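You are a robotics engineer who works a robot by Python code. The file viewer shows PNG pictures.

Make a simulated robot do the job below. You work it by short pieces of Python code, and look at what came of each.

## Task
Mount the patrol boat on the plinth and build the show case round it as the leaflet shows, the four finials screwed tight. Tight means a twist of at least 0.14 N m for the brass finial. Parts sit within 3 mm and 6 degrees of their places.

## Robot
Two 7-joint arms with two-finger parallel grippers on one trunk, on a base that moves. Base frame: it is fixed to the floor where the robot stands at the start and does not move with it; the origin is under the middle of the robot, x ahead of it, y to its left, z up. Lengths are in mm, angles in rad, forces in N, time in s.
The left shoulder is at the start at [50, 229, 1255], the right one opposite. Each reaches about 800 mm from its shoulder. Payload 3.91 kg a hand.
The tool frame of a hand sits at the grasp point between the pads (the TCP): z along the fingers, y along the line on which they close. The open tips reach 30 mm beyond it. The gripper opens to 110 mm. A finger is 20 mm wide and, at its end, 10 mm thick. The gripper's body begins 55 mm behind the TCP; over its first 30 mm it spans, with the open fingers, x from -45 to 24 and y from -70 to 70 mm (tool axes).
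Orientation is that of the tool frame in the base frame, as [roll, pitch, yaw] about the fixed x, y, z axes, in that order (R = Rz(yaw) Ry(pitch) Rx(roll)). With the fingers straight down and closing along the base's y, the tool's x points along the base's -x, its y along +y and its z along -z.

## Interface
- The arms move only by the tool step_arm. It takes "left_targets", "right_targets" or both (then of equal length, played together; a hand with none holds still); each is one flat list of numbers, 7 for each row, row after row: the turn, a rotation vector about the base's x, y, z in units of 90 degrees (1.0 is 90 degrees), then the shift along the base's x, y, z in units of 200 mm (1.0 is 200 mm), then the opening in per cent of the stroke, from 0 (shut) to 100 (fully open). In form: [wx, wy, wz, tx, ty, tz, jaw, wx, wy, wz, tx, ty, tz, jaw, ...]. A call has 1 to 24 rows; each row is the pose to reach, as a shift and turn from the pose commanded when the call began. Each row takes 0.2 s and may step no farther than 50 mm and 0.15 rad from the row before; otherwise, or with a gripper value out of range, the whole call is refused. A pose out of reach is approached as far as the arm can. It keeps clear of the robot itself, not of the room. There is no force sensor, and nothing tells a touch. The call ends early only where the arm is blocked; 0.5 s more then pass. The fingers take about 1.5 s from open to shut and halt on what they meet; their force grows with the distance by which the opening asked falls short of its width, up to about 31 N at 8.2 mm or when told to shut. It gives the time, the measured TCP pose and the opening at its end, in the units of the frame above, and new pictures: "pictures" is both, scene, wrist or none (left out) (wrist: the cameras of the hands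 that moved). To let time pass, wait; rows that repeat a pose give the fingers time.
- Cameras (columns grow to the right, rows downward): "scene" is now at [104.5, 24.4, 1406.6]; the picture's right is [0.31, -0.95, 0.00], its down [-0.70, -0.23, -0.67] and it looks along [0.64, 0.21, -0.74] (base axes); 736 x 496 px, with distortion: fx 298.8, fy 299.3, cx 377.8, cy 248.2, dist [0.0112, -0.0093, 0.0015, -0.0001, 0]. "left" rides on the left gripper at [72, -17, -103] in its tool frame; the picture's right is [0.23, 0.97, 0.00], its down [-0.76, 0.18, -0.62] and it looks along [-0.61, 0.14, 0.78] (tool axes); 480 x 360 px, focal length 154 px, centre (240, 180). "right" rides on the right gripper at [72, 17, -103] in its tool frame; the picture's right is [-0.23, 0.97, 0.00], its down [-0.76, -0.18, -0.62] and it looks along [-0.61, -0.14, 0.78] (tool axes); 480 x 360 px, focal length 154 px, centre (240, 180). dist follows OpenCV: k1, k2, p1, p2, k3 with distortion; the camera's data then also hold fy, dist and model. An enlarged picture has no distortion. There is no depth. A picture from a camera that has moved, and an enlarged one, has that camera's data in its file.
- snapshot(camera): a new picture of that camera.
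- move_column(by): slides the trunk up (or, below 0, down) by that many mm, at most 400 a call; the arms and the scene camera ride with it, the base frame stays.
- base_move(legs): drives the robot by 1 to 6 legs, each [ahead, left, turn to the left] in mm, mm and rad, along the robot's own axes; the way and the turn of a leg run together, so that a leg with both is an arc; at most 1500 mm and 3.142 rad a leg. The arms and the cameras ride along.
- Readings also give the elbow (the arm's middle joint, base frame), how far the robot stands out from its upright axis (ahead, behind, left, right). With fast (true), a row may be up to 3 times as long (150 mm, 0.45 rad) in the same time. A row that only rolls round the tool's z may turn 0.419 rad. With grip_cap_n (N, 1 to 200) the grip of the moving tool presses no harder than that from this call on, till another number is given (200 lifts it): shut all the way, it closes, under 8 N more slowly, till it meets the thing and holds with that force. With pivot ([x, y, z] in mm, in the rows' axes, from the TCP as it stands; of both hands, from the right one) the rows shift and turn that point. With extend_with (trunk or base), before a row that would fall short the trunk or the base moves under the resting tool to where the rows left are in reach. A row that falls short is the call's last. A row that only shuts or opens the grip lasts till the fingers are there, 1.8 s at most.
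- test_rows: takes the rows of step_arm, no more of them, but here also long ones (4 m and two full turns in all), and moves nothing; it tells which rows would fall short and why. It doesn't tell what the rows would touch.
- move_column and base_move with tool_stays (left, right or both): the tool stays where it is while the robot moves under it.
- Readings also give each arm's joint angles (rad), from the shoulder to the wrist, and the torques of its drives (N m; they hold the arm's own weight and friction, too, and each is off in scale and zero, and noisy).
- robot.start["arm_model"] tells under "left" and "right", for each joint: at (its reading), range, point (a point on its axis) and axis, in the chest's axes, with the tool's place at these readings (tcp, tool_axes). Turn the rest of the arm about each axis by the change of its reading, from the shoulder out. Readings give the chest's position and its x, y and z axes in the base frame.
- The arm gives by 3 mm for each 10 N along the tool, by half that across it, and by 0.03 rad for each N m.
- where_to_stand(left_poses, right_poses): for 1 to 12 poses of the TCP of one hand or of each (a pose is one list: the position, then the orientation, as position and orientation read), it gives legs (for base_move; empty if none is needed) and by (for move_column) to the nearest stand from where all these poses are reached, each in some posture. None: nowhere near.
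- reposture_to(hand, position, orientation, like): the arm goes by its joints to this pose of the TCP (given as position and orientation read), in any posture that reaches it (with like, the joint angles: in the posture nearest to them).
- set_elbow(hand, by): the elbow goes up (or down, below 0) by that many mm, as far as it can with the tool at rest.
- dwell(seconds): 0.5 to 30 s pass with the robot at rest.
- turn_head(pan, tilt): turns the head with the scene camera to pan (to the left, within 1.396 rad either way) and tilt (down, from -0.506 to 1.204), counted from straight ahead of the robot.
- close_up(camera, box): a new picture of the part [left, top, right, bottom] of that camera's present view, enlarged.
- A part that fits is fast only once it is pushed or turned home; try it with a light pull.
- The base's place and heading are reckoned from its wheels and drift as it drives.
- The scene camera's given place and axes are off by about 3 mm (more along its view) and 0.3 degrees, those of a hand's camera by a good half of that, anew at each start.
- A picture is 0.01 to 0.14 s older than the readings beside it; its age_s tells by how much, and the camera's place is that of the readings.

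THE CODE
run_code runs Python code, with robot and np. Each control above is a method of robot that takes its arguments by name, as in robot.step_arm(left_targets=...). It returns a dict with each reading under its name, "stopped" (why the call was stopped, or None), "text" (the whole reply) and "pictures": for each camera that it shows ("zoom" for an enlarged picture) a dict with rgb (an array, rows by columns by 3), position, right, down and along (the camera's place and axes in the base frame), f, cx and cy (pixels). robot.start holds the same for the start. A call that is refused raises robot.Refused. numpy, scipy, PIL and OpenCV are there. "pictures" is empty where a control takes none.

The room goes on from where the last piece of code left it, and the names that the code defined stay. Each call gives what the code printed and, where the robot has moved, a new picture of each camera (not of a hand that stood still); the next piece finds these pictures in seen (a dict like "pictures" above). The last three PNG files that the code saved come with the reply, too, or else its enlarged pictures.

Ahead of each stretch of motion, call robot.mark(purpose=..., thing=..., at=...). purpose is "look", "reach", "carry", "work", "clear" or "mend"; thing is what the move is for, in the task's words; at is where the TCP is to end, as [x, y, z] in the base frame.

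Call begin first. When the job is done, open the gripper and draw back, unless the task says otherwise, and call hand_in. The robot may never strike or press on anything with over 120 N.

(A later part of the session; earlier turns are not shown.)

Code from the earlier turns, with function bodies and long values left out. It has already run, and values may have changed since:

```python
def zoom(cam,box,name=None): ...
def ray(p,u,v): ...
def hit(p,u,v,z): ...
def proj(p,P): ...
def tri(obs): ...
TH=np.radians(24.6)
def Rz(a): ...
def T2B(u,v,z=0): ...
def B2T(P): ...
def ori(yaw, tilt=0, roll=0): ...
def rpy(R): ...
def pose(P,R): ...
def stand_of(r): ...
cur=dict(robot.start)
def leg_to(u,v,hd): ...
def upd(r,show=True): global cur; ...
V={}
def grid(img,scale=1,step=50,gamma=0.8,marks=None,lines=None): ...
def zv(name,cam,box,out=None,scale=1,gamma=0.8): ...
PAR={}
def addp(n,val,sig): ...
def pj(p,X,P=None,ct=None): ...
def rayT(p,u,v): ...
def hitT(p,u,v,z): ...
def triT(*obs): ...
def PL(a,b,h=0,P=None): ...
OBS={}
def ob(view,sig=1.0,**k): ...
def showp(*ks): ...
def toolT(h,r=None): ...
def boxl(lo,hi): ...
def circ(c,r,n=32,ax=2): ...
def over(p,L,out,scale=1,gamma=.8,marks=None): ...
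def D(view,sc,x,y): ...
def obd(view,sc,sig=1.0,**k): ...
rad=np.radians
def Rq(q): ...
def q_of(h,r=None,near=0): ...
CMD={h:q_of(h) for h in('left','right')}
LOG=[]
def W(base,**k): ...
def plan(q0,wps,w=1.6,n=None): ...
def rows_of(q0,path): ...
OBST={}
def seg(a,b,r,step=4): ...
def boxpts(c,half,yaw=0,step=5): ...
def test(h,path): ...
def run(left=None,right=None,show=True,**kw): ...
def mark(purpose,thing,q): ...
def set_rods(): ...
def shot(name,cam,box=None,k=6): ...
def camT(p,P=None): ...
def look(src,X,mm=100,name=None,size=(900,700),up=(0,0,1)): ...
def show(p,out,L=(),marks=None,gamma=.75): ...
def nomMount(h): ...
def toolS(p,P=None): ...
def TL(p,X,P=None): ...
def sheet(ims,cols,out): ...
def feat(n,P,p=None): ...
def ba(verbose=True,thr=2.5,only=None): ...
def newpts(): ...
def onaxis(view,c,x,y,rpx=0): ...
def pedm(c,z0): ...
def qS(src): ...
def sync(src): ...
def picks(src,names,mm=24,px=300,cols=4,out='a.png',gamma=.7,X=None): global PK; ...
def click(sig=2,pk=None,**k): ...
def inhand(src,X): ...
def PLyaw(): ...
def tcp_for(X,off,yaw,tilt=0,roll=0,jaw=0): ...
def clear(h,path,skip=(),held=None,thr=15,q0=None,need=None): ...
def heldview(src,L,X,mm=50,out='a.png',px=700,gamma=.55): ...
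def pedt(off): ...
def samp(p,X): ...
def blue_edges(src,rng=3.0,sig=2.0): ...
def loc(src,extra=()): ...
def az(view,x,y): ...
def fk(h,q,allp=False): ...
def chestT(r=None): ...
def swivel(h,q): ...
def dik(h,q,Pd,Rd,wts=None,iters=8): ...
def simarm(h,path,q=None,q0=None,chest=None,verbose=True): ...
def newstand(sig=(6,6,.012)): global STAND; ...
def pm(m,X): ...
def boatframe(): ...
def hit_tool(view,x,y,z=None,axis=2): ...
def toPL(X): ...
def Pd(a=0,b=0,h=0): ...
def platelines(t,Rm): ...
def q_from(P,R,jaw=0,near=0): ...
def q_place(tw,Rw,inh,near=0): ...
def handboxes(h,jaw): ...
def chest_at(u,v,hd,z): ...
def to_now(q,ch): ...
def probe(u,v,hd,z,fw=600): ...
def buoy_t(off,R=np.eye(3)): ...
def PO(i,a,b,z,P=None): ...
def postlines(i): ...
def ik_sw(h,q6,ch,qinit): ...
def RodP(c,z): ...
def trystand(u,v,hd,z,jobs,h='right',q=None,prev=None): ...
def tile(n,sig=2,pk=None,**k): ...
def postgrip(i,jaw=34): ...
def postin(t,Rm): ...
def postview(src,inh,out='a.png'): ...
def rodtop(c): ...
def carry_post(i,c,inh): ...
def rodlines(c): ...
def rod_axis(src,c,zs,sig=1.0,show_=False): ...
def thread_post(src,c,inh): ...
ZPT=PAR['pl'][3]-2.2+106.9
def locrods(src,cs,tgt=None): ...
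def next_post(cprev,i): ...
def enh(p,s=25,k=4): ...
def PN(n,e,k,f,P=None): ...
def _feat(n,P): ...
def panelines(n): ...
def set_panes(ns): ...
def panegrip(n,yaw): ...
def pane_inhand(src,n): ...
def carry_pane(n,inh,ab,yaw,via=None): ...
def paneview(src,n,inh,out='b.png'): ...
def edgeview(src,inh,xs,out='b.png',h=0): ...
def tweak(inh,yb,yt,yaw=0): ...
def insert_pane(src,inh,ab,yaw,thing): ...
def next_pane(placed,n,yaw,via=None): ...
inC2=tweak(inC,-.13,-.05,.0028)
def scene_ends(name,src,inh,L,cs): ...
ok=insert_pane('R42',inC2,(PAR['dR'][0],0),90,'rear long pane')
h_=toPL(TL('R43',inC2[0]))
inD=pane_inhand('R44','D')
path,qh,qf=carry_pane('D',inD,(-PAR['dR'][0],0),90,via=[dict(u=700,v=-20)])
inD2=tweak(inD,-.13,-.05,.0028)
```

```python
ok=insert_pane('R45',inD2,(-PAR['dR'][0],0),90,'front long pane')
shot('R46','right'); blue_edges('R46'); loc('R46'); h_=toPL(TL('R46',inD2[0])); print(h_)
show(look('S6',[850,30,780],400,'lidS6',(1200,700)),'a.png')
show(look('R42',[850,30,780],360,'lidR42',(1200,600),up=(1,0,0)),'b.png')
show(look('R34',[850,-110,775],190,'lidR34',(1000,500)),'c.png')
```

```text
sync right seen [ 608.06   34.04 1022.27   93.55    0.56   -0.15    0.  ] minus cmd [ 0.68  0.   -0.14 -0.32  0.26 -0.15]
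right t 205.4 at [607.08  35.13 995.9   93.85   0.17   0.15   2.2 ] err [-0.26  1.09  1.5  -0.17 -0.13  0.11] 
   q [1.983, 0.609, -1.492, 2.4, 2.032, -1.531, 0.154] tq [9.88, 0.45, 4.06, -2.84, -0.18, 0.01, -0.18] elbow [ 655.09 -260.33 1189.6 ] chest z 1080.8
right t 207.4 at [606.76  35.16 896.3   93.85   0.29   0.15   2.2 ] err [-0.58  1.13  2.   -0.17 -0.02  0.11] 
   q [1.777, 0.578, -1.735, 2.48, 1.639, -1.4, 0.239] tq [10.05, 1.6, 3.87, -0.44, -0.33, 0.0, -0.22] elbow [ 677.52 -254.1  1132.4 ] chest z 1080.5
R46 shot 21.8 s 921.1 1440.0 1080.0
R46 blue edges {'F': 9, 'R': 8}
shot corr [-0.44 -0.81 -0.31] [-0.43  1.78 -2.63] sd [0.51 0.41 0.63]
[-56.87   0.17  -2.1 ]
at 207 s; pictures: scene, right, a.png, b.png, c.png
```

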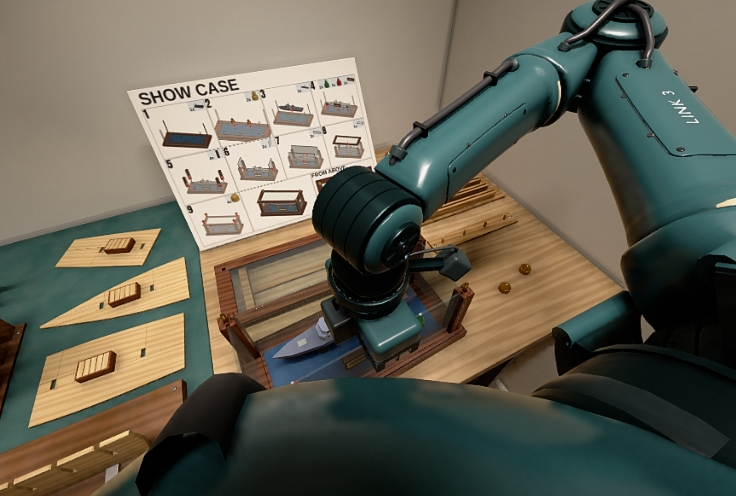

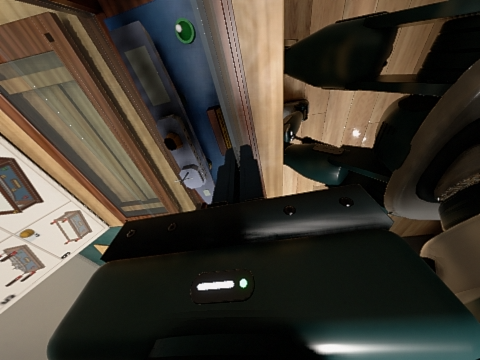

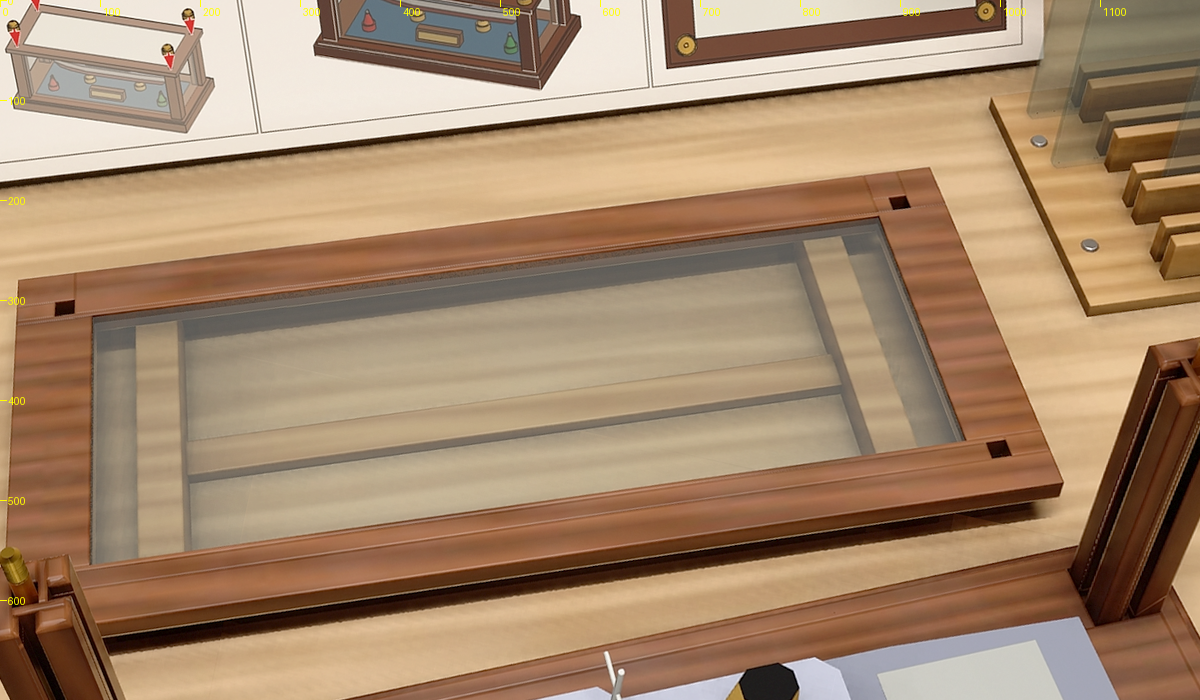

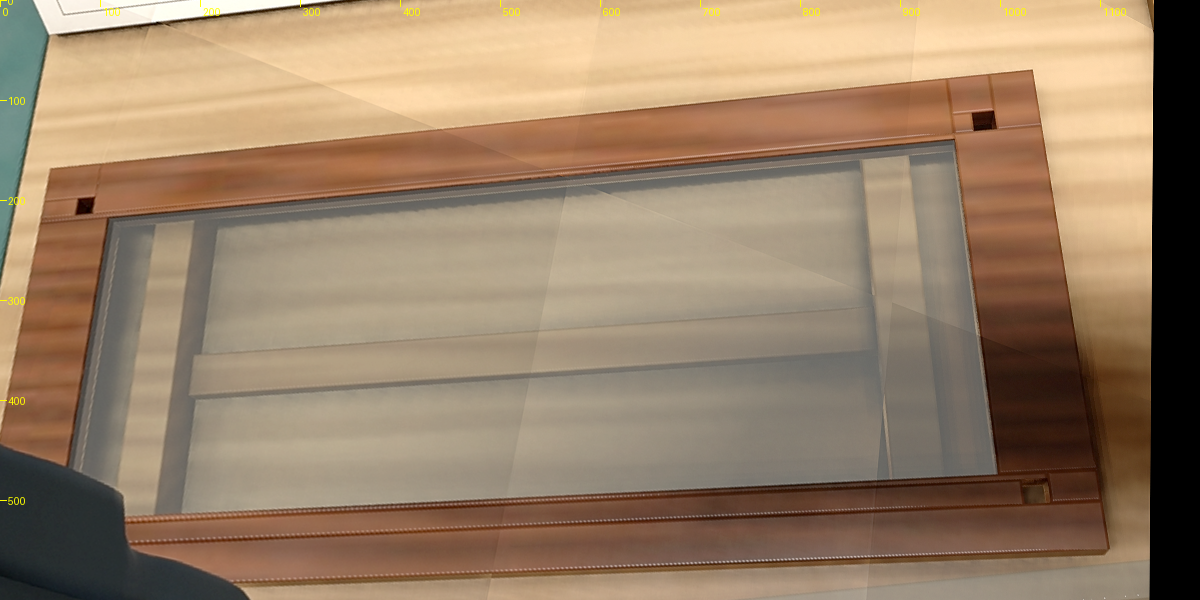

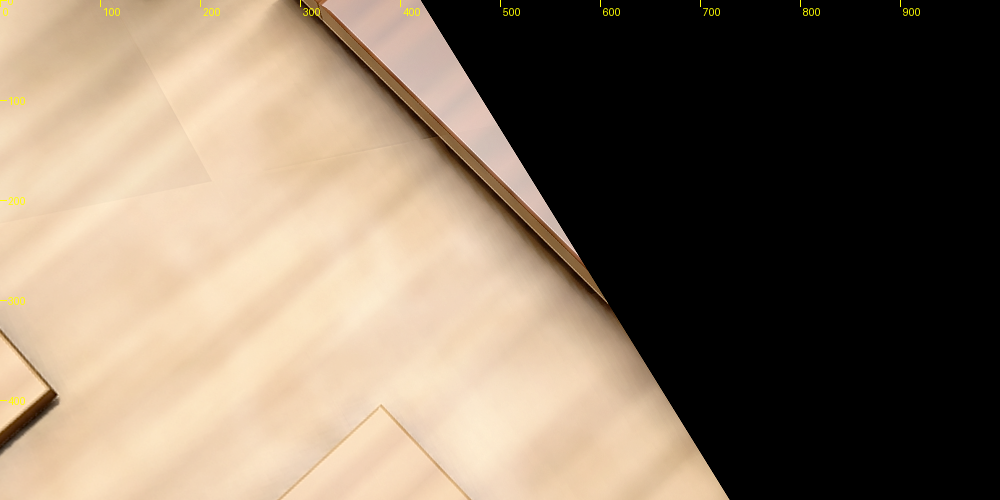

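```python
addp('lid',[850,35,0,785],[30,30,.1,15]); addp('lidD',[73,162,56,146,50,137,8,3.5],[5,5,2,2,5,5,3,1])
def LD(a,b,h=0,P=None): q=(P or PAR)['lid']; return Rz(q[2])@np.array([a,b,h],float)+[q[0],q[1],q[3]]
_feat5=_feat
def _feat(n,P):
    if n[0]=='D' and len(n)==4:
        d=P['lidD']; sa=1 if n[2]=='F' else -1; sb=1 if n[3]=='L' else -1; a,b,h={'o':(d[0],d[1],0),'h':(d[2],d[3],0),'i':(d[4],d[5],0),'u':(d[0],d[1],-d[6])}[n[1]]
        return LD(sa*a,sb*b,h,P)
    return _feat5(n,P)
ob('lidS6',1.5,DoFL=(18,280),DoFR=(931,167),DoNR=(1062,483),DuNR=(1060,497),DhFL=(65,307),DhFR=(900,202),DhNR=(1000,449),DiFL=(92,316),DiFR=(879,217),DiNR=(966,440))
ob('lidR42',1.5,DoFL=(50,168),DoFR=(1033,70),DoNR=(1109,548),DhFL=(85,205),DhFR=(984,120),DhNR=(1035,490),DiFL=(107,218),DiFR=(955,139),DiNR=(999,473))
ob('lidR1',1.5,DoFL=(119,189),DoFR=(991,86),DoNR=(1069,526),DoNL=(43,566),DhFL=(149,221),DhFR=(947,131),DhNR=(1000,471),DhNL=(92,516),DiFL=(168,231),DiFR=(921,151),DiNR=(964,456),DiNL=(121,499))
ob('lidS4',1.5,DoFL=(8,462),DoFR=(817,202),DoNR=(1047,407),DoNL=(144,758),DuNR=(1046,422),DuNL=(149,776),DhFL=(67,473),DhFR=(805,232),DhNR=(983,394),DhNL=(179,699),DiFL=(102,475),DiFR=(795,247),DiNR=(951,397),DiNL=(203,677))
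for k in [('R46','lnbF'),('R46','lnbR')]: OBS.pop(k,None)
ba(); showp('lid','lidD','pl','dR')
print('support',triT(('lidS6',803,240),('lidR42',861,160),('lidS4',733,281)),triT(('lidS6',843,237),('lidR42',908,156),('lidS4',765,273)))
ims=[]
for s,c in(('R42','NR'),('R46','NR'),('R1','NR')):
    p=look(s,feat('Dh'+c,PAR),24,size=(400,400),up=(1,0,0)); ims.append(grid(p['rgb'],1,50,.55,marks=pj(p,np.array([feat('Dh'+c,PAR)+[a,b,0] for a in(3.5,-3.5) for b in(3.5,-3.5)]))))
sheet(ims,3,'a.png')
show(look('R22',LD(-40,-150,-5),130,size=(900,500)),'b.png',gamma=.6) if 0 else show(look('R28',LD(0,-150,-8),150,size=(900,500)),'b.png',gamma=.6) if 0 else None
show(look('R21',LD(-40,-140,-8),130,size=(900,500)),'b.png',gamma=.6)
```

```text
res zs cornNL [-0.4   7.94]
res s1a blueNL [-2.79  0.37]
lid [841.2734  59.2659   0.0021 782.9289] +- [0.335 0.318 0.001 0.435]
lidD [ 71.844  161.9107  56.0578 146.0739  50.6125 136.9283   7.5893   3.5   ] +- [0.16  0.172 0.161 0.175 0.16  0.172 0.452 1.   ]
pl [663.2137  38.0595   0.0675 783.2474] +- [0.277 0.267 0.001 0.359]
dR [ 55.9708 146.0095 120.9077] +- [0.056 0.098 0.132]
support (array([891.59, -50.22, 776.38]), [0.09, 0.07, 0.14]) (array([891.86, -64.69, 775.16]), [0.35, 0.43, 0.09])
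at 207 s; pictures: a.png, b.png
```

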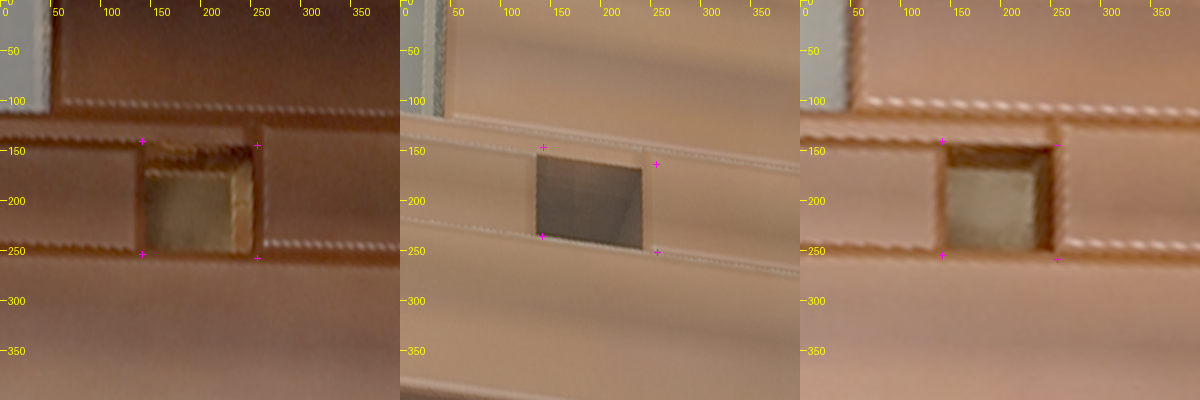

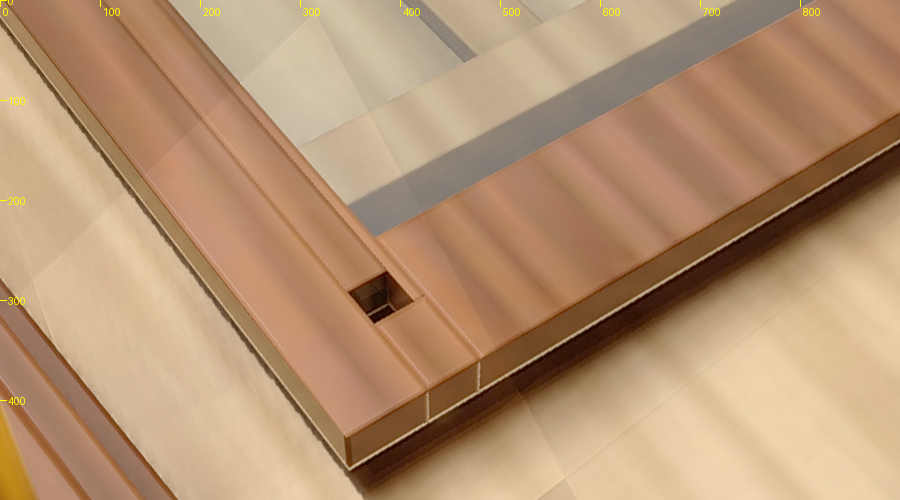

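```python
OBST['gN']=boxpts(PL(-56,0,52),[1.5,140.4,52],PAR['pl'][2],4)
OBST['lid']=boxpts(LD(0,0,-4),[72,162,4],PAR['lid'][2],5)
OBST['rack']=boxpts([911,-296,770],[50,150,11],0,6)
def lid_hands(c,yaw,gap,tilt=4.,jaw=108):
    """c: middle of the lid's underside, yaw in degrees; gap of each hand to its end (below 0: pressed)"""
    out={}
    for h,s in(('left',1),('right',-1)):
        X=np.array(c)+Rz(rad(yaw))@[0,s*(162+gap),0]; out[h]=tcp_for(X,[-9.8,0,22],yaw-s*90,tilt,0,jaw)
    return out
lc=LD(0,0,-8); ly=np.degrees(PAR['lid'][2]); Hq=lid_hands(lc,ly,9); print(Hq)
q0=CMD['right'].copy(); q1=W(q0,dz=2.3,jaw=14)
pr=plan(q1,[(W(q1,z=945),30),W(q1,z=960,d=[20,-8,0]),W(Hq['right'],z=950,u=815,v=-125,jaw=70),W(Hq['right'],z=880),(W(Hq['right'],dz=25),30),(Hq['right'],14)])
pl_=plan(CMD['left'],[W(Hq['left'],z=930,v=260),W(Hq['left'],z=870),(W(Hq['left'],dz=25),30),(Hq['left'],14)])
n=max(len(pr),len(pl_)); print(len(pr),len(pl_))
clear('right',pr,skip=['gN'],q0=q1,need=4); clear('left',pl_,need=4); simarm('right',pr); simarm('left',pl_)
mark('clear','front long pane',W(q1,z=950)); run(right=[W(q0,dz=2),q1],show=False)
mark('reach','lid',Hq['right']); run(left=pl_,right=pr)
shot('R47','right'); shot('L13','left')
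picks('R47',['DhNR','DhFR','DoNR','DoFR','DiNR','DiFR'],px=200,mm=24,cols=6,out='a.png'); pkR=PK
picks('L13',['DhNL','DhFL','DoNL','DoFL','DiNL','DiFL'],px=200,mm=24,cols=6,out='b.png'); pkL=PK
```

```text
{'left': array([840.9 , 241.58, 796.19, -89.88,   4.  ,   0.  , 108.  ]), 'right': array([ 841.65, -123.04,  796.19,   90.12,    4.  ,    0.  ,  108.  ])}
16 20
clearance right 16 rows {('lid', 'f1'): (8.2, 14.0), ('lid', 'f2'): (8.2, 14.0), ('rack', 'f2'): (14.1, 16.0), ('lid', 'f1b'): (10.7, 16.0), ('lid', 'f2b'): (10.7, 16.0), ('rack', 'f2b'): (14.2, 16.0)}
clearance left 20 rows {('lid', 'f1'): (8.2, 18.0), ('lid', 'f2'): (8.2, 18.0), ('lid', 'f1b'): (10.7, 20.0), ('lid', 'f2b'): (10.7, 20.0)}
sim right end q [ 1.51  0.88 -1.79  1.67  1.56 -1.26 -0.8 ] swivel 99 elbow end [ 624.03 -328.39 1063.87] min v -347.0 min z 1064.0 miss 0.0
sim left end q [ 1.38  0.57 -1.61  1.63  1.43 -1.38 -0.5 ] swivel 89 elbow end [ 682.35  506.95 1027.63] min v 507.0 min z 1028.0 miss 0.0
left t 212.4 at [840.52 242.1  794.4  -89.8    3.78   0.03 106.  ] err [-0.37  0.53 -1.79  0.09 -0.22  0.03] 
   q [1.356, 0.565, -1.592, 1.621, 1.414, -1.388, -0.499] tq [13.49, 0.48, 6.11, 1.81, -0.08, 0.08, -0.11] elbow [ 680.26  505.72 1026.3 ] chest z 1083.8
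right t 212.4 at [ 841.07 -123.13  796.1    90.3     3.55   -0.15  107.3 ] err [-0.58 -0.08 -0.09  0.18 -0.45 -0.15] 
   q [1.487, 0.883, -1.765, 1.667, 1.534, -1.274, -0.791] tq [14.58, 2.28, 5.22, 0.35, -0.19, 0.01, -0.22] elbow [ 624.7  -327.91 1066.5 ] chest z 1083.8
R47 shot 23.3 s 921.1 1440.0 1080.0
L13 shot 20.6 s 921.1 1440.0 1080.0
at 212 s; pictures: scene, right, left, a.png, b.png
```

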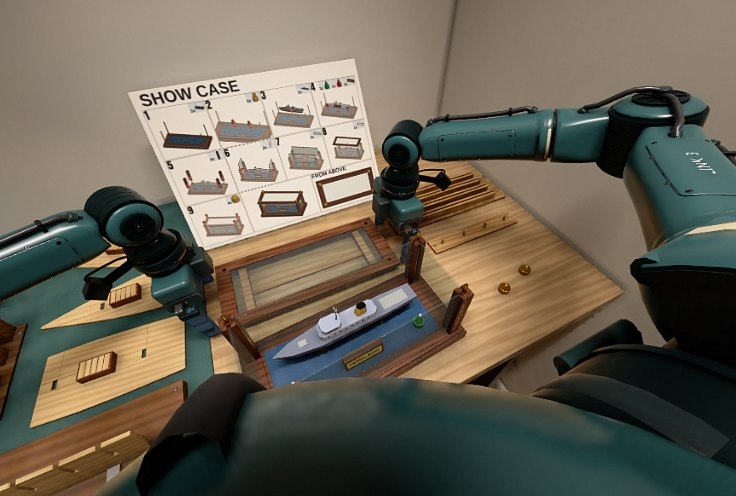

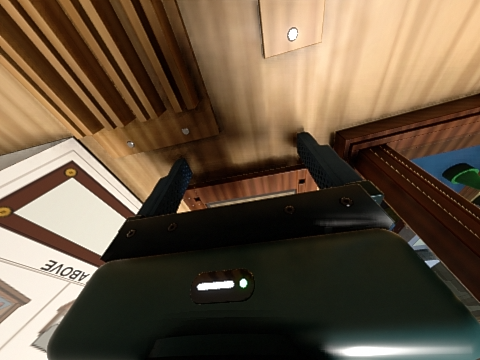

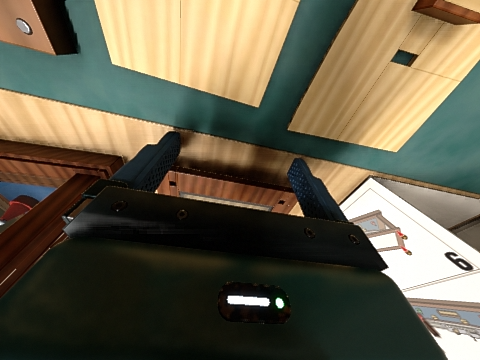

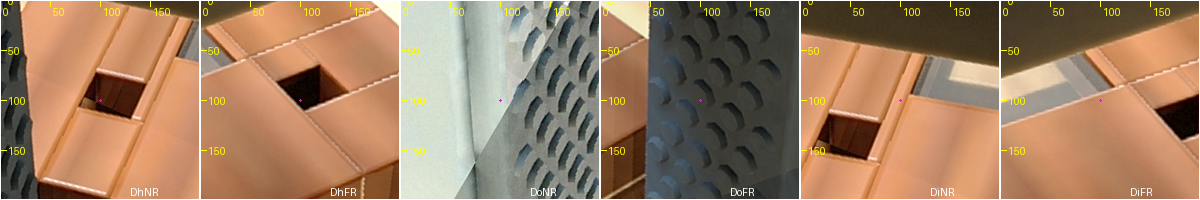

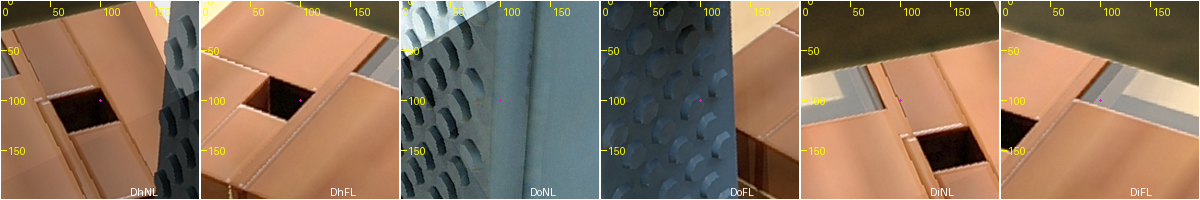

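```python
click(1.5,pkR,DhNR=(113,95),DhFR=(309,89),DiNR=(909,95),DiFR=(1116,87)); click(1.5,pkL,DhNL=(84,109),DhFL=(278,99),DiNL=(886,110),DiFL=(1075,100))
ba(False); showp('lid'); sync('R47'); sync('L13')
lc=LD(0,0,-8); ly=np.degrees(PAR['lid'][2])
G=[lid_hands(lc,ly,g) for g in(4,1,-1.5,-3.8)]
mark('work','lid, pressed between both hands',G[-1]['right'])
tq0={h:np.array(cur[h+'_joint torques']) for h in CMD}
run(left=[g['left'] for g in G],right=[g['right'] for g in G])
def force(h,tq,t0):
    P,R,pts,ax=fk(h,cur[h+'_joint angles'],True); oc,Rc=chestT(); Pc=P+R@[0,0,22]
    J=np.cross(ax,(Pc-pts)/1000); return Rc@np.linalg.lstsq(J,np.array(tq)-t0,rcond=None)[0]
for h in CMD: print(h,'pushes with',force(h,cur[h+'_joint torques'],tq0[h]))
shot('R48','right',[160,120,320,240]); shot('L14','left',[160,120,320,240])
def lidview(src,out,side,inh=None):
    o,R=toolS(src); p=look(src,TL(src,[-18,0,18]),150,src+'v',(1100,380),up=-R[:,2]); show(p,out,gamma=.6)
lidview('R48','a.png',-1); lidview('L14','b.png',1)
```

```text
lid [841.503   59.3095   0.0018 782.7638] +- [0.319 0.316 0.001 0.404]
sync right seen [ 841.08 -123.71  797.03   90.43    3.48   -0.12  108.  ] minus cmd [-0.57 -0.67  0.84  0.32 -0.52 -0.12]
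sync left seen [841.39 242.87 794.27 -90.08   3.87  -0.06 108.  ] minus cmd [ 0.5   1.29 -1.92 -0.2  -0.13 -0.06]
left t 213.7 at [840.58 233.97 797.2  -89.96   3.04  -0.09 106.  ] err [-0.61  5.15  1.17 -0.07 -0.96 -0.09] 
   q [1.389, 0.538, -1.618, 1.609, 1.436, -1.391, -0.483] tq [12.81, -5.05, 7.67, 3.21, 1.04, 1.76, 0.12] elbow [ 687.62  498.72 1028.8 ] chest z 1079.7
right t 213.7 at [ 844.08 -113.    796.6    90.02    3.61    0.09  107.3 ] err [ 2.27 -2.8   0.57 -0.09 -0.39  0.09] 
   q [1.539, 0.85, -1.824, 1.66, 1.569, -1.253, -0.768] tq [13.98, -3.96, 6.22, 2.77, 1.94, 1.29, -0.05] elbow [ 630.67 -318.22 1067.6 ] chest z 1079.7
left pushes with [  1.13 -11.3   -2.52]
right pushes with [ 0.83 12.45 -3.05]
R48 shot 3.7 s 921.1 1440.0 1080.0
L14 shot 4.4 s 921.1 1440.0 1080.0
at 214 s; pictures: scene, right, left, a.png, b.png
```

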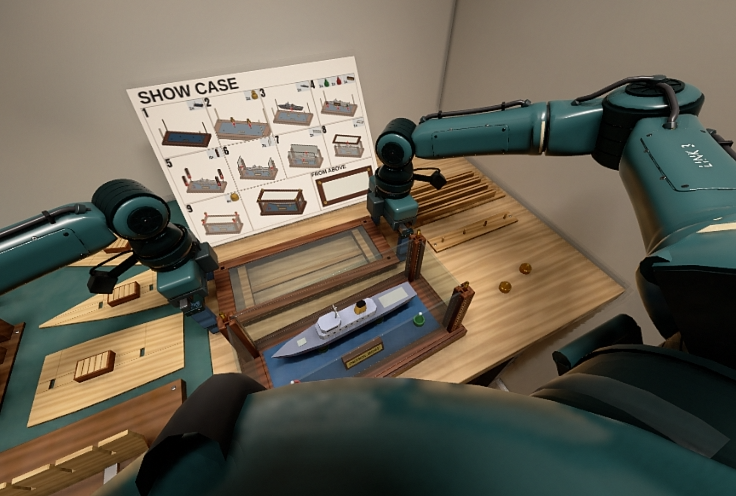

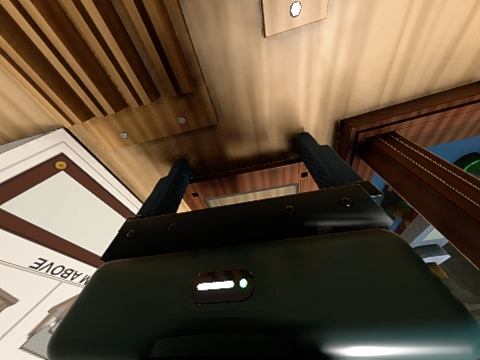

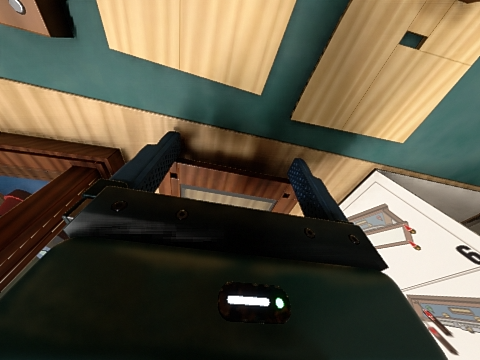

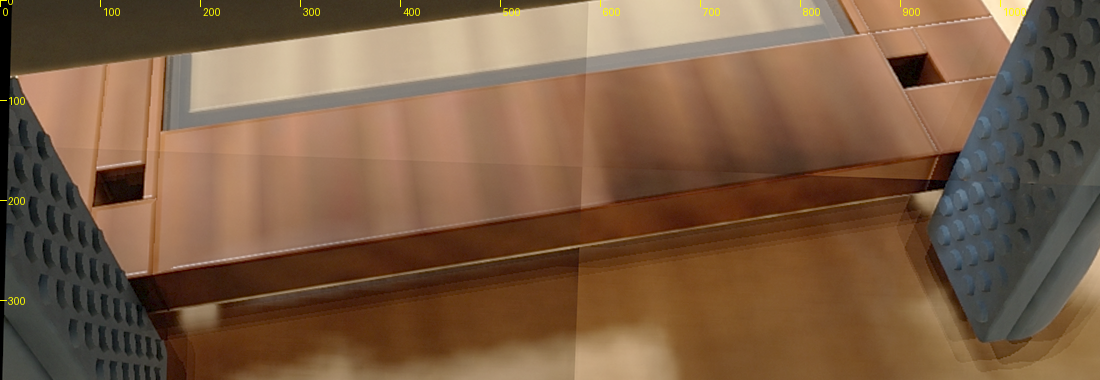

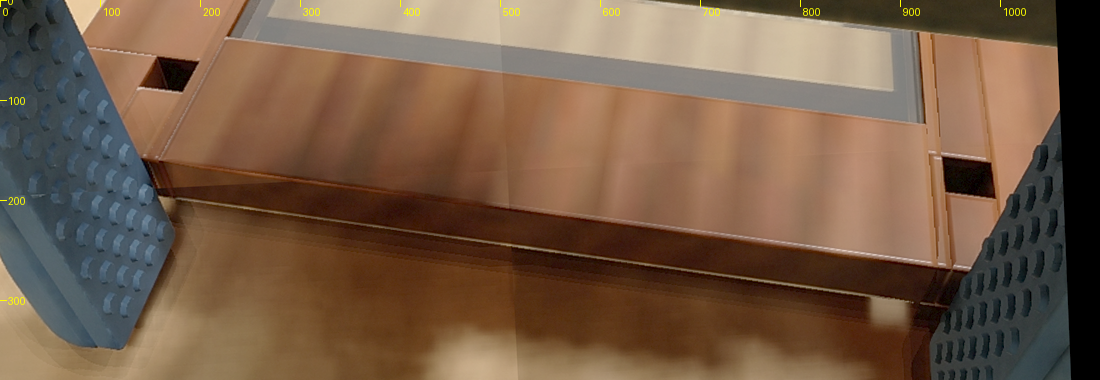

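```python
GAP=-7.0
G=[lid_hands(lc,ly,-5.5),lid_hands(lc,ly,GAP)]+[lid_hands(lc+[0,0,z],ly,GAP) for z in(2,7,13,18)]
mark('carry','lid',lid_hands(PL(0,0,105),PLyaw(),GAP)['right'])
run(left=[g['left'] for g in G],right=[g['right'] for g in G])
for h in CMD: print(h,'pushes with',force(h,cur[h+'_joint torques'],tq0[h]))
shot('R49','right',[160,120,320,240]); shot('L15','left',[160,120,320,240])
lidview('R49','a.png',-1); lidview('L15','b.png',1)
```

```text
left t 215.4 at [840.18 233.82 813.6  -90.02   2.58  -0.21 106.  ] err [-1.01  8.2  -0.43 -0.12 -1.42 -0.21] 
   q [1.415, 0.538, -1.6, 1.625, 1.454, -1.431, -0.473] tq [14.43, -6.62, 9.47, 4.08, 1.42, 2.91, 0.16] elbow [ 685.73  503.   1035.2 ] chest z 1079.6
right t 215.4 at [ 841.48 -112.68  811.3    89.9     3.04    0.21  107.3 ] err [-0.33 -5.68 -2.73 -0.2  -0.96  0.21] 
   q [1.564, 0.857, -1.808, 1.679, 1.58, -1.293, -0.756] tq [15.64, -5.93, 7.48, 4.79, 3.26, 2.05, 0.01] elbow [ 629.02 -319.66 1074.2 ] chest z 1079.6
left pushes with [  1.4  -15.22   1.04]
right pushes with [-2.14 17.37  1.97]
R49 shot 4.4 s 921.1 1440.0 1080.0
L15 shot 3.2 s 921.1 1440.0 1080.0
at 215 s; pictures: scene, right, left, a.png, b.png
```

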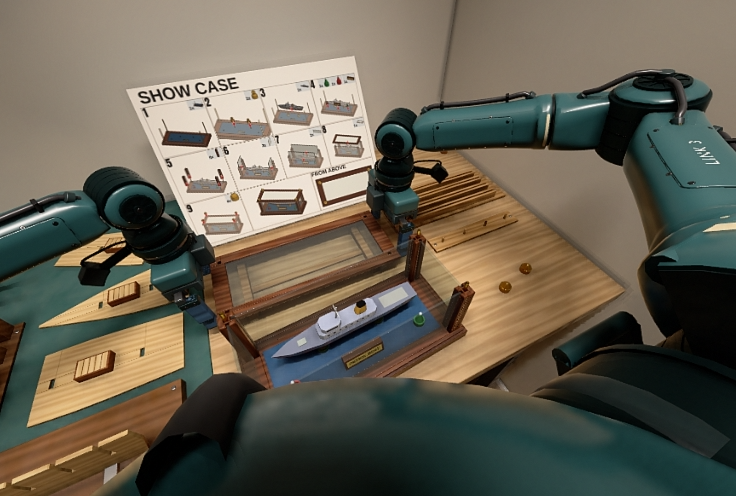

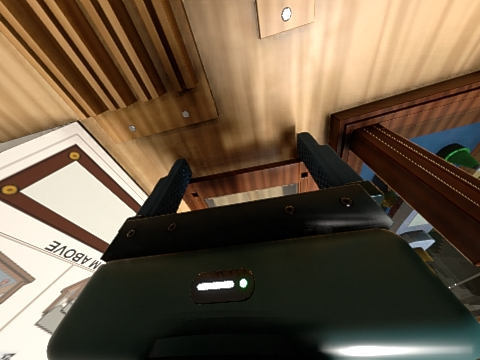

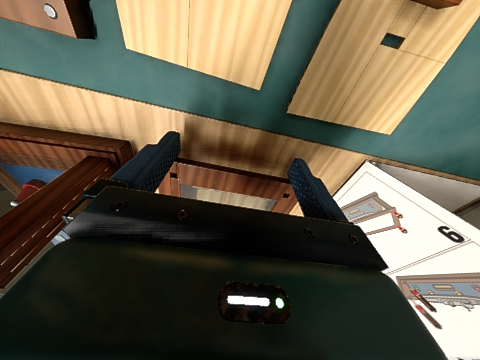

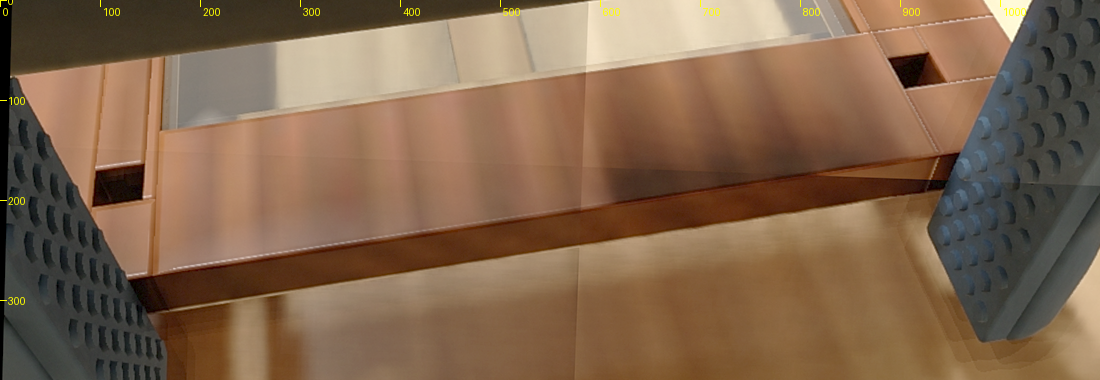

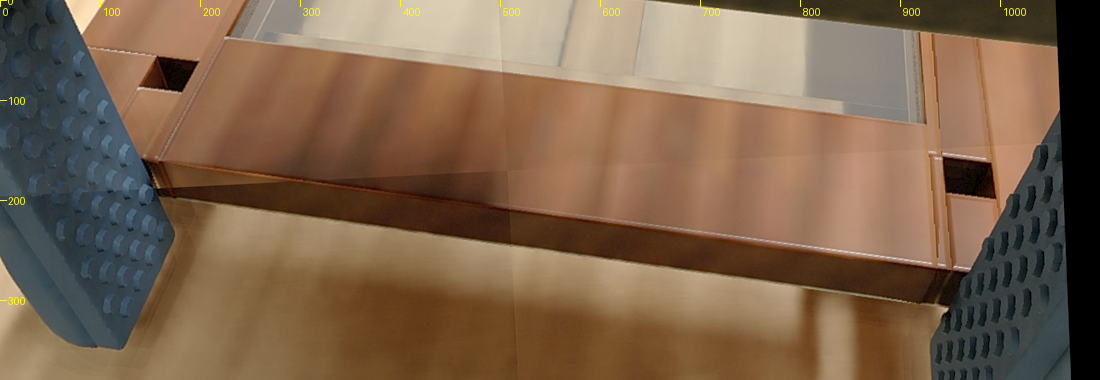

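```python
import inspect
def lid_path(wps,w=2.0,gap=None):
    """wps: list of (c, yaw, step); returns rows for both hands"""
    q0=np.array([*LIDC,LIDY,0,0,0]); P=plan(q0,[(np.array([*c,y,0,0,0]),st) for c,y,st in wps],w)
    H=[lid_hands(p[:3],p[3],GAP if gap is None else gap) for p in P]
    return P,np.array([x['left'] for x in H]),np.array([x['right'] for x in H])
LIDC=lc+[0,0,18]; LIDY=ly
print(LIDC,LIDY,PLyaw(),ZPT,lid_hands(LIDC,LIDY,GAP))
tgt=PL(0,0,0); tgt[2]=914
P,pl_,pr_=lid_path([(LIDC+[-6,-1,75],ly+.5,24),(np.array([812,56,926]),ly+1,24),(np.array([tgt[0]+25,tgt[1]+3,926]),PLyaw(),26),(tgt,PLyaw(),14)],2.5)
print(len(P)); print(P[:,:4])
simarm('left',pl_); simarm('right',pr_)
for h,p in(('left',pl_),('right',pr_)): clear(h,p,skip=('lid',))
# lid's own clearance to the rods
for c in('NL','NR','FL','FR'):
    T=rodtop(c); m=1e9
    for p in P:
        x=(T-p[:3])@Rz(rad(p[3])); d=np.linalg.norm([max(0,abs(x[0])-72),max(0,abs(x[1])-162),max(0,-x[2])]); m=min(m,d)
    print(c,T,round(m,1))
print({k:np.array(OBST[k])[:,2].max() for k in('mast','leaflet')})
```

```text
[841.5   59.31 792.76] 0.10557307376128701 3.854824063312776 888.1447243831859 {'left': array([841.2 , 225.62, 814.03, -89.89,   4.  ,   0.  , 108.  ]), 'right': array([ 841.81, -107.  ,  814.03,   90.11,    4.  ,    0.  ,  108.  ])}
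16
[[841.15  59.25 797.16   0.13]
 [840.14  59.08 809.81   0.22]
 [838.5   58.81 830.32   0.36]
 [836.11  58.46 852.66   0.51]
 [831.39  57.93 874.45   0.67]
 [824.24  57.2  895.66   0.85]
 [813.39  56.06 913.38   1.08]
 [796.76  54.14 923.46   1.45]
 [774.42  51.48 926.     1.94]
 [750.16  48.56 926.     2.48]
 [725.89  45.64 926.     3.02]
 [703.14  42.9  925.31   3.49]
 [684.88  40.7  922.59   3.77]
 [672.21  39.18 918.29   3.85]
 [665.58  38.39 915.11   3.85]
 [663.27  38.11 914.     3.85]]
sim left end q [ 1.63  0.6  -1.45  2.33  1.7  -1.58  0.24] swivel 89 elbow end [ 682.22  515.13 1097.51] min v 497.0 min z 1037.0 miss 0.0
sim right end q [ 1.85  1.29 -1.68  2.36  1.77 -1.57 -0.57] swivel 90 elbow end [ 512.57 -393.07 1105.65] min v -393.0 min z 1075.0 miss 0.0
clearance left 16 rows {('rodNL', 'f2'): (5.5, 16.0), ('rodFL', 'f1'): (5.4, 16.0)}
clearance right 16 rows {('rodFR', 'f1'): (8.9, 8.25), ('rodNR', 'f1'): (5.2, 16.0), ('rodFR', 'f2'): (5.3, 16.0)}
NL [597.59 180.07 904.09] 9.9
NR [ 617.23 -111.38  904.09] 9.9
FL [709.32 187.6  904.09] 9.9
FR [ 728.95 -103.85  904.09] 9.9
{'mast': np.float64(873.7190234102193), 'leaflet': np.float64(1070.0)}
at 215 s; pictures: none, as the robot has not moved
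```

```python
w_=np.array(OBST['wall']); print(w_.min(0),w_.max(0))
r=robot.test_rows(left_targets=rows_of(CMD['left'],pl_),right_targets=rows_of(CMD['right'],pr_)); print(r['text'][:1500]); print({k:v for k,v in r.items() if k not in('text','pictures')})
E=[(l[1],l[2][:5].round(),) for l in LOG if l[0]=='right']
for l in LOG:
    if l[0]=='right':
        pass
s=robot.snapshot(camera='scene')['pictures']['scene']['rgb']
from PIL import Image
Image.fromarray(s).resize((1472,992),Image.BICUBIC).save('a.png')
```

```text
[ 350.  -467.1  740.     0. ] [1250.  -466.9 1260.     0. ]
every row is in reach
{'stopped': None, 'every row is in reach': ''}
at 215 s; pictures: scene, a.png
```

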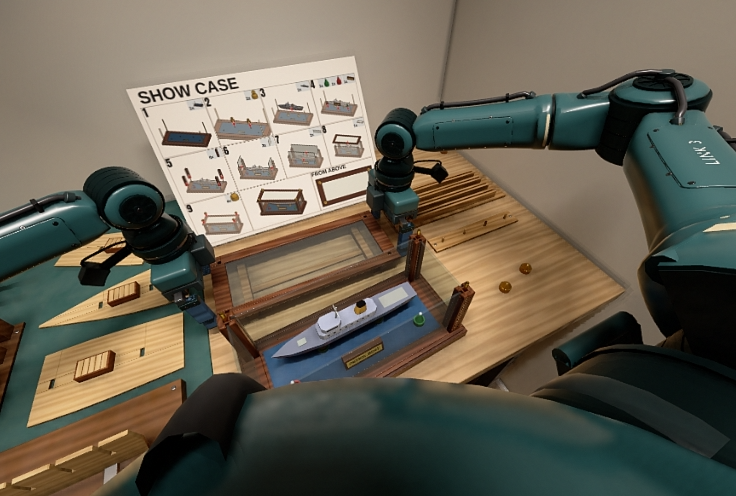

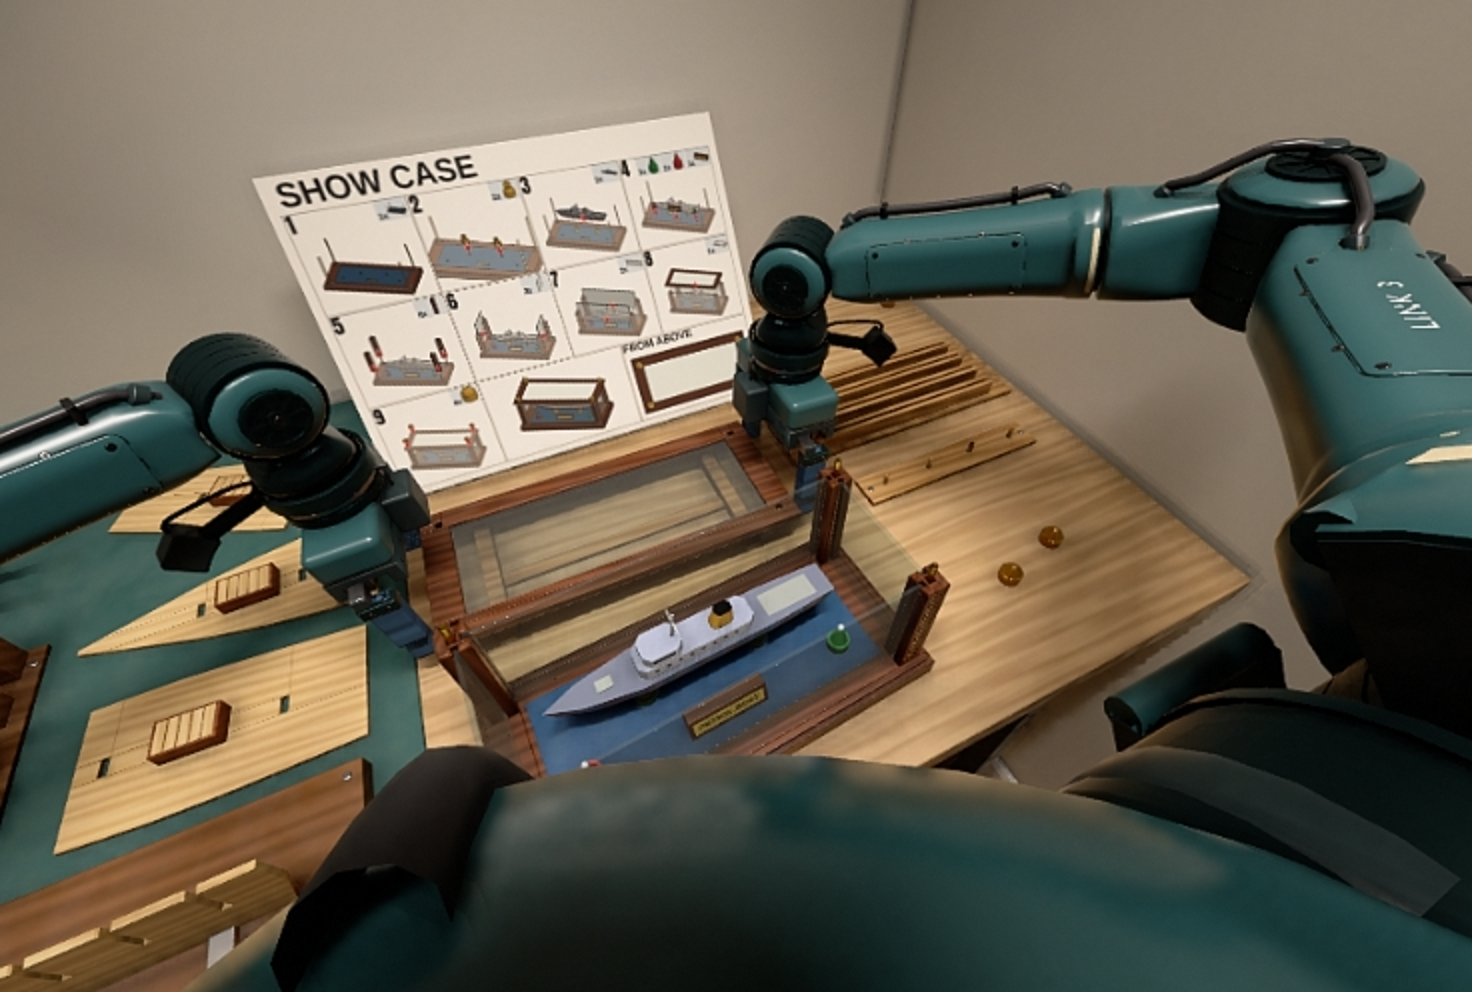

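```python
for k in('plateP','batten','block','ribs','deck','rack','leaflet'):
    w_=np.array(OBST[k]); print(k,w_.min(0),w_.max(0))
st=set()
for n,p in V.items():
    if 'cur' in p:
        x=p['cur']['robot x, y, heading']; st.add((p['stand'],tuple(B2T([x[0],x[1],0])[:2].round()),round(np.degrees(x[2]-TH)),round(p['cur']['chest position'][2],-1)))
for s in sorted(st): print(s)
```

```text
plateP [623.25   3.4  783.21   0.  ] [643.54  68.34 800.41   0.  ]
batten [992.  556.  810.4   5. ] [1029.7  950.   810.4    5. ]
block [973. 615. 758.   0.] [1047.  627.  806.    0.]
ribs [762. 555. 761.   0.] [938. 965. 869.   0.]
deck [1020.   408.   761.     1.5] [1135.   508.3  761.     1.5]
rack [ 861. -446.  759.    0.] [ 961. -146.  781.    0.]
leaflet [ 983. -170.  760.    0.] [1067.  260. 1070.    0.]
(1, (np.float64(274.0), np.float64(91.0)), 0, 1250.0)
(2, (np.float64(277.0), np.float64(172.0)), 0, 1250.0)
(2, (np.float64(277.0), np.float64(172.0)), 0, 1260.0)
(5, (np.float64(319.0), np.float64(341.0)), -55, 1050.0)
(5, (np.float64(319.0), np.float64(341.0)), -55, 1060.0)
(6, (np.float64(301.0), np.float64(165.0)), -1, 1190.0)
(7, (np.float64(366.0), np.float64(129.0)), 0, 1080.0)
(7, (np.float64(366.0), np.float64(129.0)), 0, 1090.0)
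at 215 s; pictures: none, as the robot has not moved
```

```python
def jobsim(h,wps,q,q0,ch,name=''):
    p_=plan(q0,wps,w=.01); oc,Rc=ch; E=[];Q=[];miss=0
    for x in p_:
        q,e=dik(h,q,Rc.T@(x[:3]-oc),Rc.T@Rq(x)); miss=max(miss,e); E.append(Rc@fk(h,q,True)[2][3]+oc);Q.append(q)
    E=np.array(E);Q=np.array(Q)
    print(f"  {name}: miss {miss:.0f} elb minv {E[:,1].min():.0f} end {E[-1].round()} sw {swivel(h,q):.0f} q {q.round(2)}"); return q,p_[-1]
for (su,sv) in[(290,168),(275,170),(300,185)]:
    print('stand',su,sv); d=np.array([su-366,sv-129,0]); ch=chest_at(su,sv,0,1080)
    res={}
    for h in('left','right'):
        q=np.array(cur[h+'_joint angles']); a=lid_hands([815,56,926],1,GAP)[h]
        q,q0=jobsim(h,[a],q,CMD[h],chestT(),h+' lift'); q0=W(q0,d=d)
        q,q0=jobsim(h,[lid_hands([tgt[0],tgt[1],926],PLyaw(),GAP)[h],lid_hands([tgt[0],tgt[1],888],PLyaw(),GAP)[h]],q,q0,ch,h+' seat'); res[h]=(q,q0)
    q,q0=res['right']
    for n,X in[('fin1',[644,-257,791]),('NR',[617,-111,930]),('fin2',[660.6,-323,791]),('NL',[598,180,930])]:
        q,q0=jobsim('right',[np.array([*X,60,0,0,30])],q,q0,ch,n)
```

```text
stand 290 168
  left lift: miss 0 elb minv 501 end [ 687.  506. 1096.] sw 87 q [ 1.62  0.56 -1.46  1.76  1.66 -1.64 -0.34]
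  left seat: miss 0 elb minv 515 end [ 625.  516. 1082.] sw 88 q [ 1.57  0.46 -1.51  2.01  1.6  -1.56  0.05]
  right lift: miss 0 elb minv -338 end [ 608. -338. 1123.] sw 94 q [ 1.8   0.93 -1.69  1.8   1.77 -1.55 -0.73]
  right seat: miss 0 elb minv -347 end [ 456. -347. 1100.] sw 92 q [ 1.77  1.24 -1.74  2.06  1.69 -1.51 -0.82]
  fin1: miss 0 elb minv -368 end [ 380. -368. 1074.] sw 101 q [ 1.58  1.5  -1.91  1.94  1.45 -1.26 -0.58]
  NR: miss 0 elb minv -368 end [ 439. -353. 1104.] sw 90 q [ 1.82  1.29 -1.69  2.3   1.7  -1.62 -0.04]
  fin2: miss 0 elb minv -369 end [ 378. -368. 1074.] sw 102 q [ 1.58  1.5  -1.9   1.72  1.52 -1.26 -0.82]
  NL: miss 0 elb minv -368 end [ 638. -117. 1139.] sw 99 q [ 1.77  0.25 -1.61  2.03  1.75 -1.5   0.72]
stand 275 170
  left lift: miss 0 elb minv 501 end [ 687.  506. 1096.] sw 87 q [ 1.62  0.56 -1.46  1.76  1.66 -1.64 -0.34]
  left seat: miss 0 elb minv 515 end [ 612.  515. 1082.] sw 88 q [ 1.57  0.44 -1.51  1.95  1.59 -1.56  0.  ]
  right lift: miss 0 elb minv -338 end [ 608. -338. 1123.] sw 94 q [ 1.8   0.93 -1.69  1.8   1.77 -1.55 -0.73]
  right seat: miss 0 elb minv -340 end [ 450. -340. 1102.] sw 93 q [ 1.76  1.21 -1.74  2.    1.69 -1.51 -0.85]
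  fin1: miss 0 elb minv -364 end [ 379. -364. 1074.] sw 101 q [ 1.57  1.45 -1.9   1.89  1.47 -1.26 -0.6 ]
  NR: miss 0 elb minv -364 end [ 432. -348. 1105.] sw 91 q [ 1.82  1.27 -1.69  2.24  1.7  -1.61 -0.07]
  fin2: miss 0 elb minv -365 end [ 378. -364. 1074.] sw 103 q [ 1.57  1.46 -1.89  1.66  1.54 -1.26 -0.83]
  NL: miss 0 elb minv -364 end [ 622. -119. 1138.] sw 99 q [ 1.76  0.26 -1.62  1.99  1.74 -1.5   0.67]
stand 300 185
  left lift: miss 0 elb minv 501 end [ 687.  506. 1096.] sw 87 q [ 1.62  0.56 -1.46  1.76  1.66 -1.64 -0.34]
  left seat: miss 0 elb minv 517 end [ 641.  517. 1083.] sw 88 q [ 1.58  0.4  -1.52  2.    1.59 -1.55  0.1 ]
  right lift: miss 0 elb minv -338 end [ 608. -338. 1123.] sw 94 q [ 1.8   0.93 -1.69  1.8   1.77 -1.55 -0.73]
  right seat: miss 0 elb minv -337 end [ 447. -337. 1097.] sw 92 q [ 1.78  1.3  -1.74  2.08  1.69 -1.53 -0.86]
  fin1: miss 0 elb minv -352 end [ 374. -352. 1074.] sw 101 q [ 1.59  1.55 -1.91  1.94  1.45 -1.26 -0.64]
  NR: miss 0 elb minv -353 end [ 427. -343. 1098.] sw 89 q [ 1.83  1.37 -1.69  2.32  1.7  -1.63 -0.1 ]
  fin2: miss 0 elb minv -353 end [ 376. -352. 1074.] sw 102 q [ 1.59  1.54 -1.91  1.71  1.53 -1.26 -0.87]
  NL: miss 0 elb minv -352 end [ 644. -116. 1141.] sw 99 q [ 1.78  0.3  -1.61  2.1   1.75 -1.49  0.74]
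at 215 s; pictures: none, as the robot has not moved
```

```python
def elbow_up(h,q,by,ch=None):
    oc,Rc=ch or chestT(); P,R=fk(h,q); z0=fk(h,q,True)[2][3][2]; q=np.array(q,float)
    for i in range(400):
        P1,R1,pts,ax=fk(h,q,True)
        if (pts[3][2]-z0)*np.sign(by)>=abs(by): break
        J=np.vstack([np.cross(ax,(P1-pts)/1000).T,ax.T*.2]); n=np.linalg.svd(J)[2][-1]
        if (fk(h,q+.01*n,True)[2][3][2]-pts[3][2])*by<0: n=-n
        q,_=dik(h,q+.01*n,P,R)
    return q
for by in(0,80,110,140):
    q=elbow_up('right',cur['right_joint angles'],by) if by else np.array(cur['right_joint angles']); print(by,q.round(2),round(swivel('right',q)))
    q,q0=jobsim('right',[pr_[6],pr_[-1],W(pr_[-1],dz=-26)],q,CMD['right'],chestT(),'seat')
    ch=chest_at(285,170,0,1080); q0=W(q0,d=[-81,41,60]); 
    for n,X in[('fin1',[644,-257,791]),('NR',[617,-111,930]),('fin2',[660.6,-323,791]),('NL',[598,180,930])]:
        q,q0=jobsim('right',[np.array([*X,60,0,0,30])],q,q0,ch,n)
```

```text
0 [ 1.56  0.86 -1.81  1.68  1.58 -1.29 -0.76] 99
  seat: miss 0 elb minv -394 end [ 512. -394. 1099.] sw 92 q [ 1.79  1.3  -1.73  2.37  1.69 -1.51 -0.58]
  fin1: miss 0 elb minv -366 end [ 379. -365. 1074.] sw 101 q [ 1.6   1.48 -1.92  1.92  1.46 -1.26 -0.59]
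  NR: miss 0 elb minv -365 end [ 435. -350. 1105.] sw 91 q [ 1.84  1.29 -1.71  2.28  1.7  -1.61 -0.06]
  fin2: miss 0 elb minv -366 end [ 378. -365. 1075.] sw 103 q [ 1.6   1.49 -1.91  1.7   1.53 -1.26 -0.83]
  NL: miss 0 elb minv -365 end [ 631. -118. 1142.] sw 100 q [ 1.78  0.26 -1.62  2.02  1.75 -1.49  0.7 ]
80 [ 1.94  0.71 -2.36  1.68  1.88 -0.98 -0.81] 123
  seat: miss 0 elb minv -382 end [ 509. -382. 1169.] sw 107 q [ 2.43  1.18 -2.45  2.37  1.78 -1.27 -0.62]
  fin1: miss 0 elb minv -365 end [ 388. -363. 1098.] sw 108 q [ 2.18  1.43 -2.56  1.92  1.51 -1.17 -0.58]
  NR: miss 0 elb minv -363 end [ 429. -341. 1163.] sw 103 q [ 2.4   1.2  -2.34  2.28  1.79 -1.41 -0.1 ]
  fin2: miss 0 elb minv -365 end [ 386. -364. 1096.] sw 109 q [ 2.18  1.43 -2.57  1.7   1.6  -1.17 -0.83]
  NL: miss 0 elb minv -363 end [ 598.  -97. 1238.] sw 124 q [ 2.13  0.19 -1.94  2.02  2.   -1.14  0.59]
110 [ 2.04  0.6  -2.55  1.68  2.03 -0.86 -0.87] 133
  seat: miss 0 elb minv -375 end [ 509. -375. 1188.] sw 111 q [ 2.53  1.12 -2.57  2.37  1.82 -1.2  -0.63]
  fin1: miss 0 elb minv -365 end [ 388. -363. 1098.] sw 108 q [ 2.18  1.43 -2.57  1.92  1.51 -1.17 -0.58]
  NR: miss 0 elb minv -363 end [ 429. -341. 1164.] sw 104 q [ 2.4   1.2  -2.34  2.28  1.79 -1.41 -0.1 ]
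  fin2: miss 0 elb minv -365 end [ 386. -364. 1096.] sw 109 q [ 2.18  1.43 -2.57  1.7   1.6  -1.17 -0.83]
  NL: miss 0 elb minv -363 end [ 598.  -97. 1238.] sw 124 q [ 2.13  0.19 -1.94  2.02  2.   -1.14  0.59]
140 [ 2.06  0.58 -2.58  1.68  2.07 -0.84 -0.89] 135
  seat: miss 0 elb minv -375 end [ 509. -375. 1188.] sw 111 q [ 2.53  1.12 -2.57  2.37  1.82 -1.2  -0.63]
  fin1: miss 0 elb minv -365 end [ 388. -363. 1098.] sw 108 q [ 2.18  1.43 -2.57  1.92  1.51 -1.17 -0.58]
  NR: miss 0 elb minv -363 end [ 429. -341. 1164.] sw 104 q [ 2.4   1.2  -2.34  2.28  1.79 -1.41 -0.1 ]
  fin2: miss 0 elb minv -365 end [ 386. -364. 1096.] sw 109 q [ 2.18  1.43 -2.57  1.7   1.6  -1.17 -0.83]
  NL: miss 0 elb minv -363 end [ 598.  -97. 1238.] sw 124 q [ 2.13  0.19 -1.94  2.02  2.   -1.14  0.59]
at 215 s; pictures: none, as the robot has not moved
```

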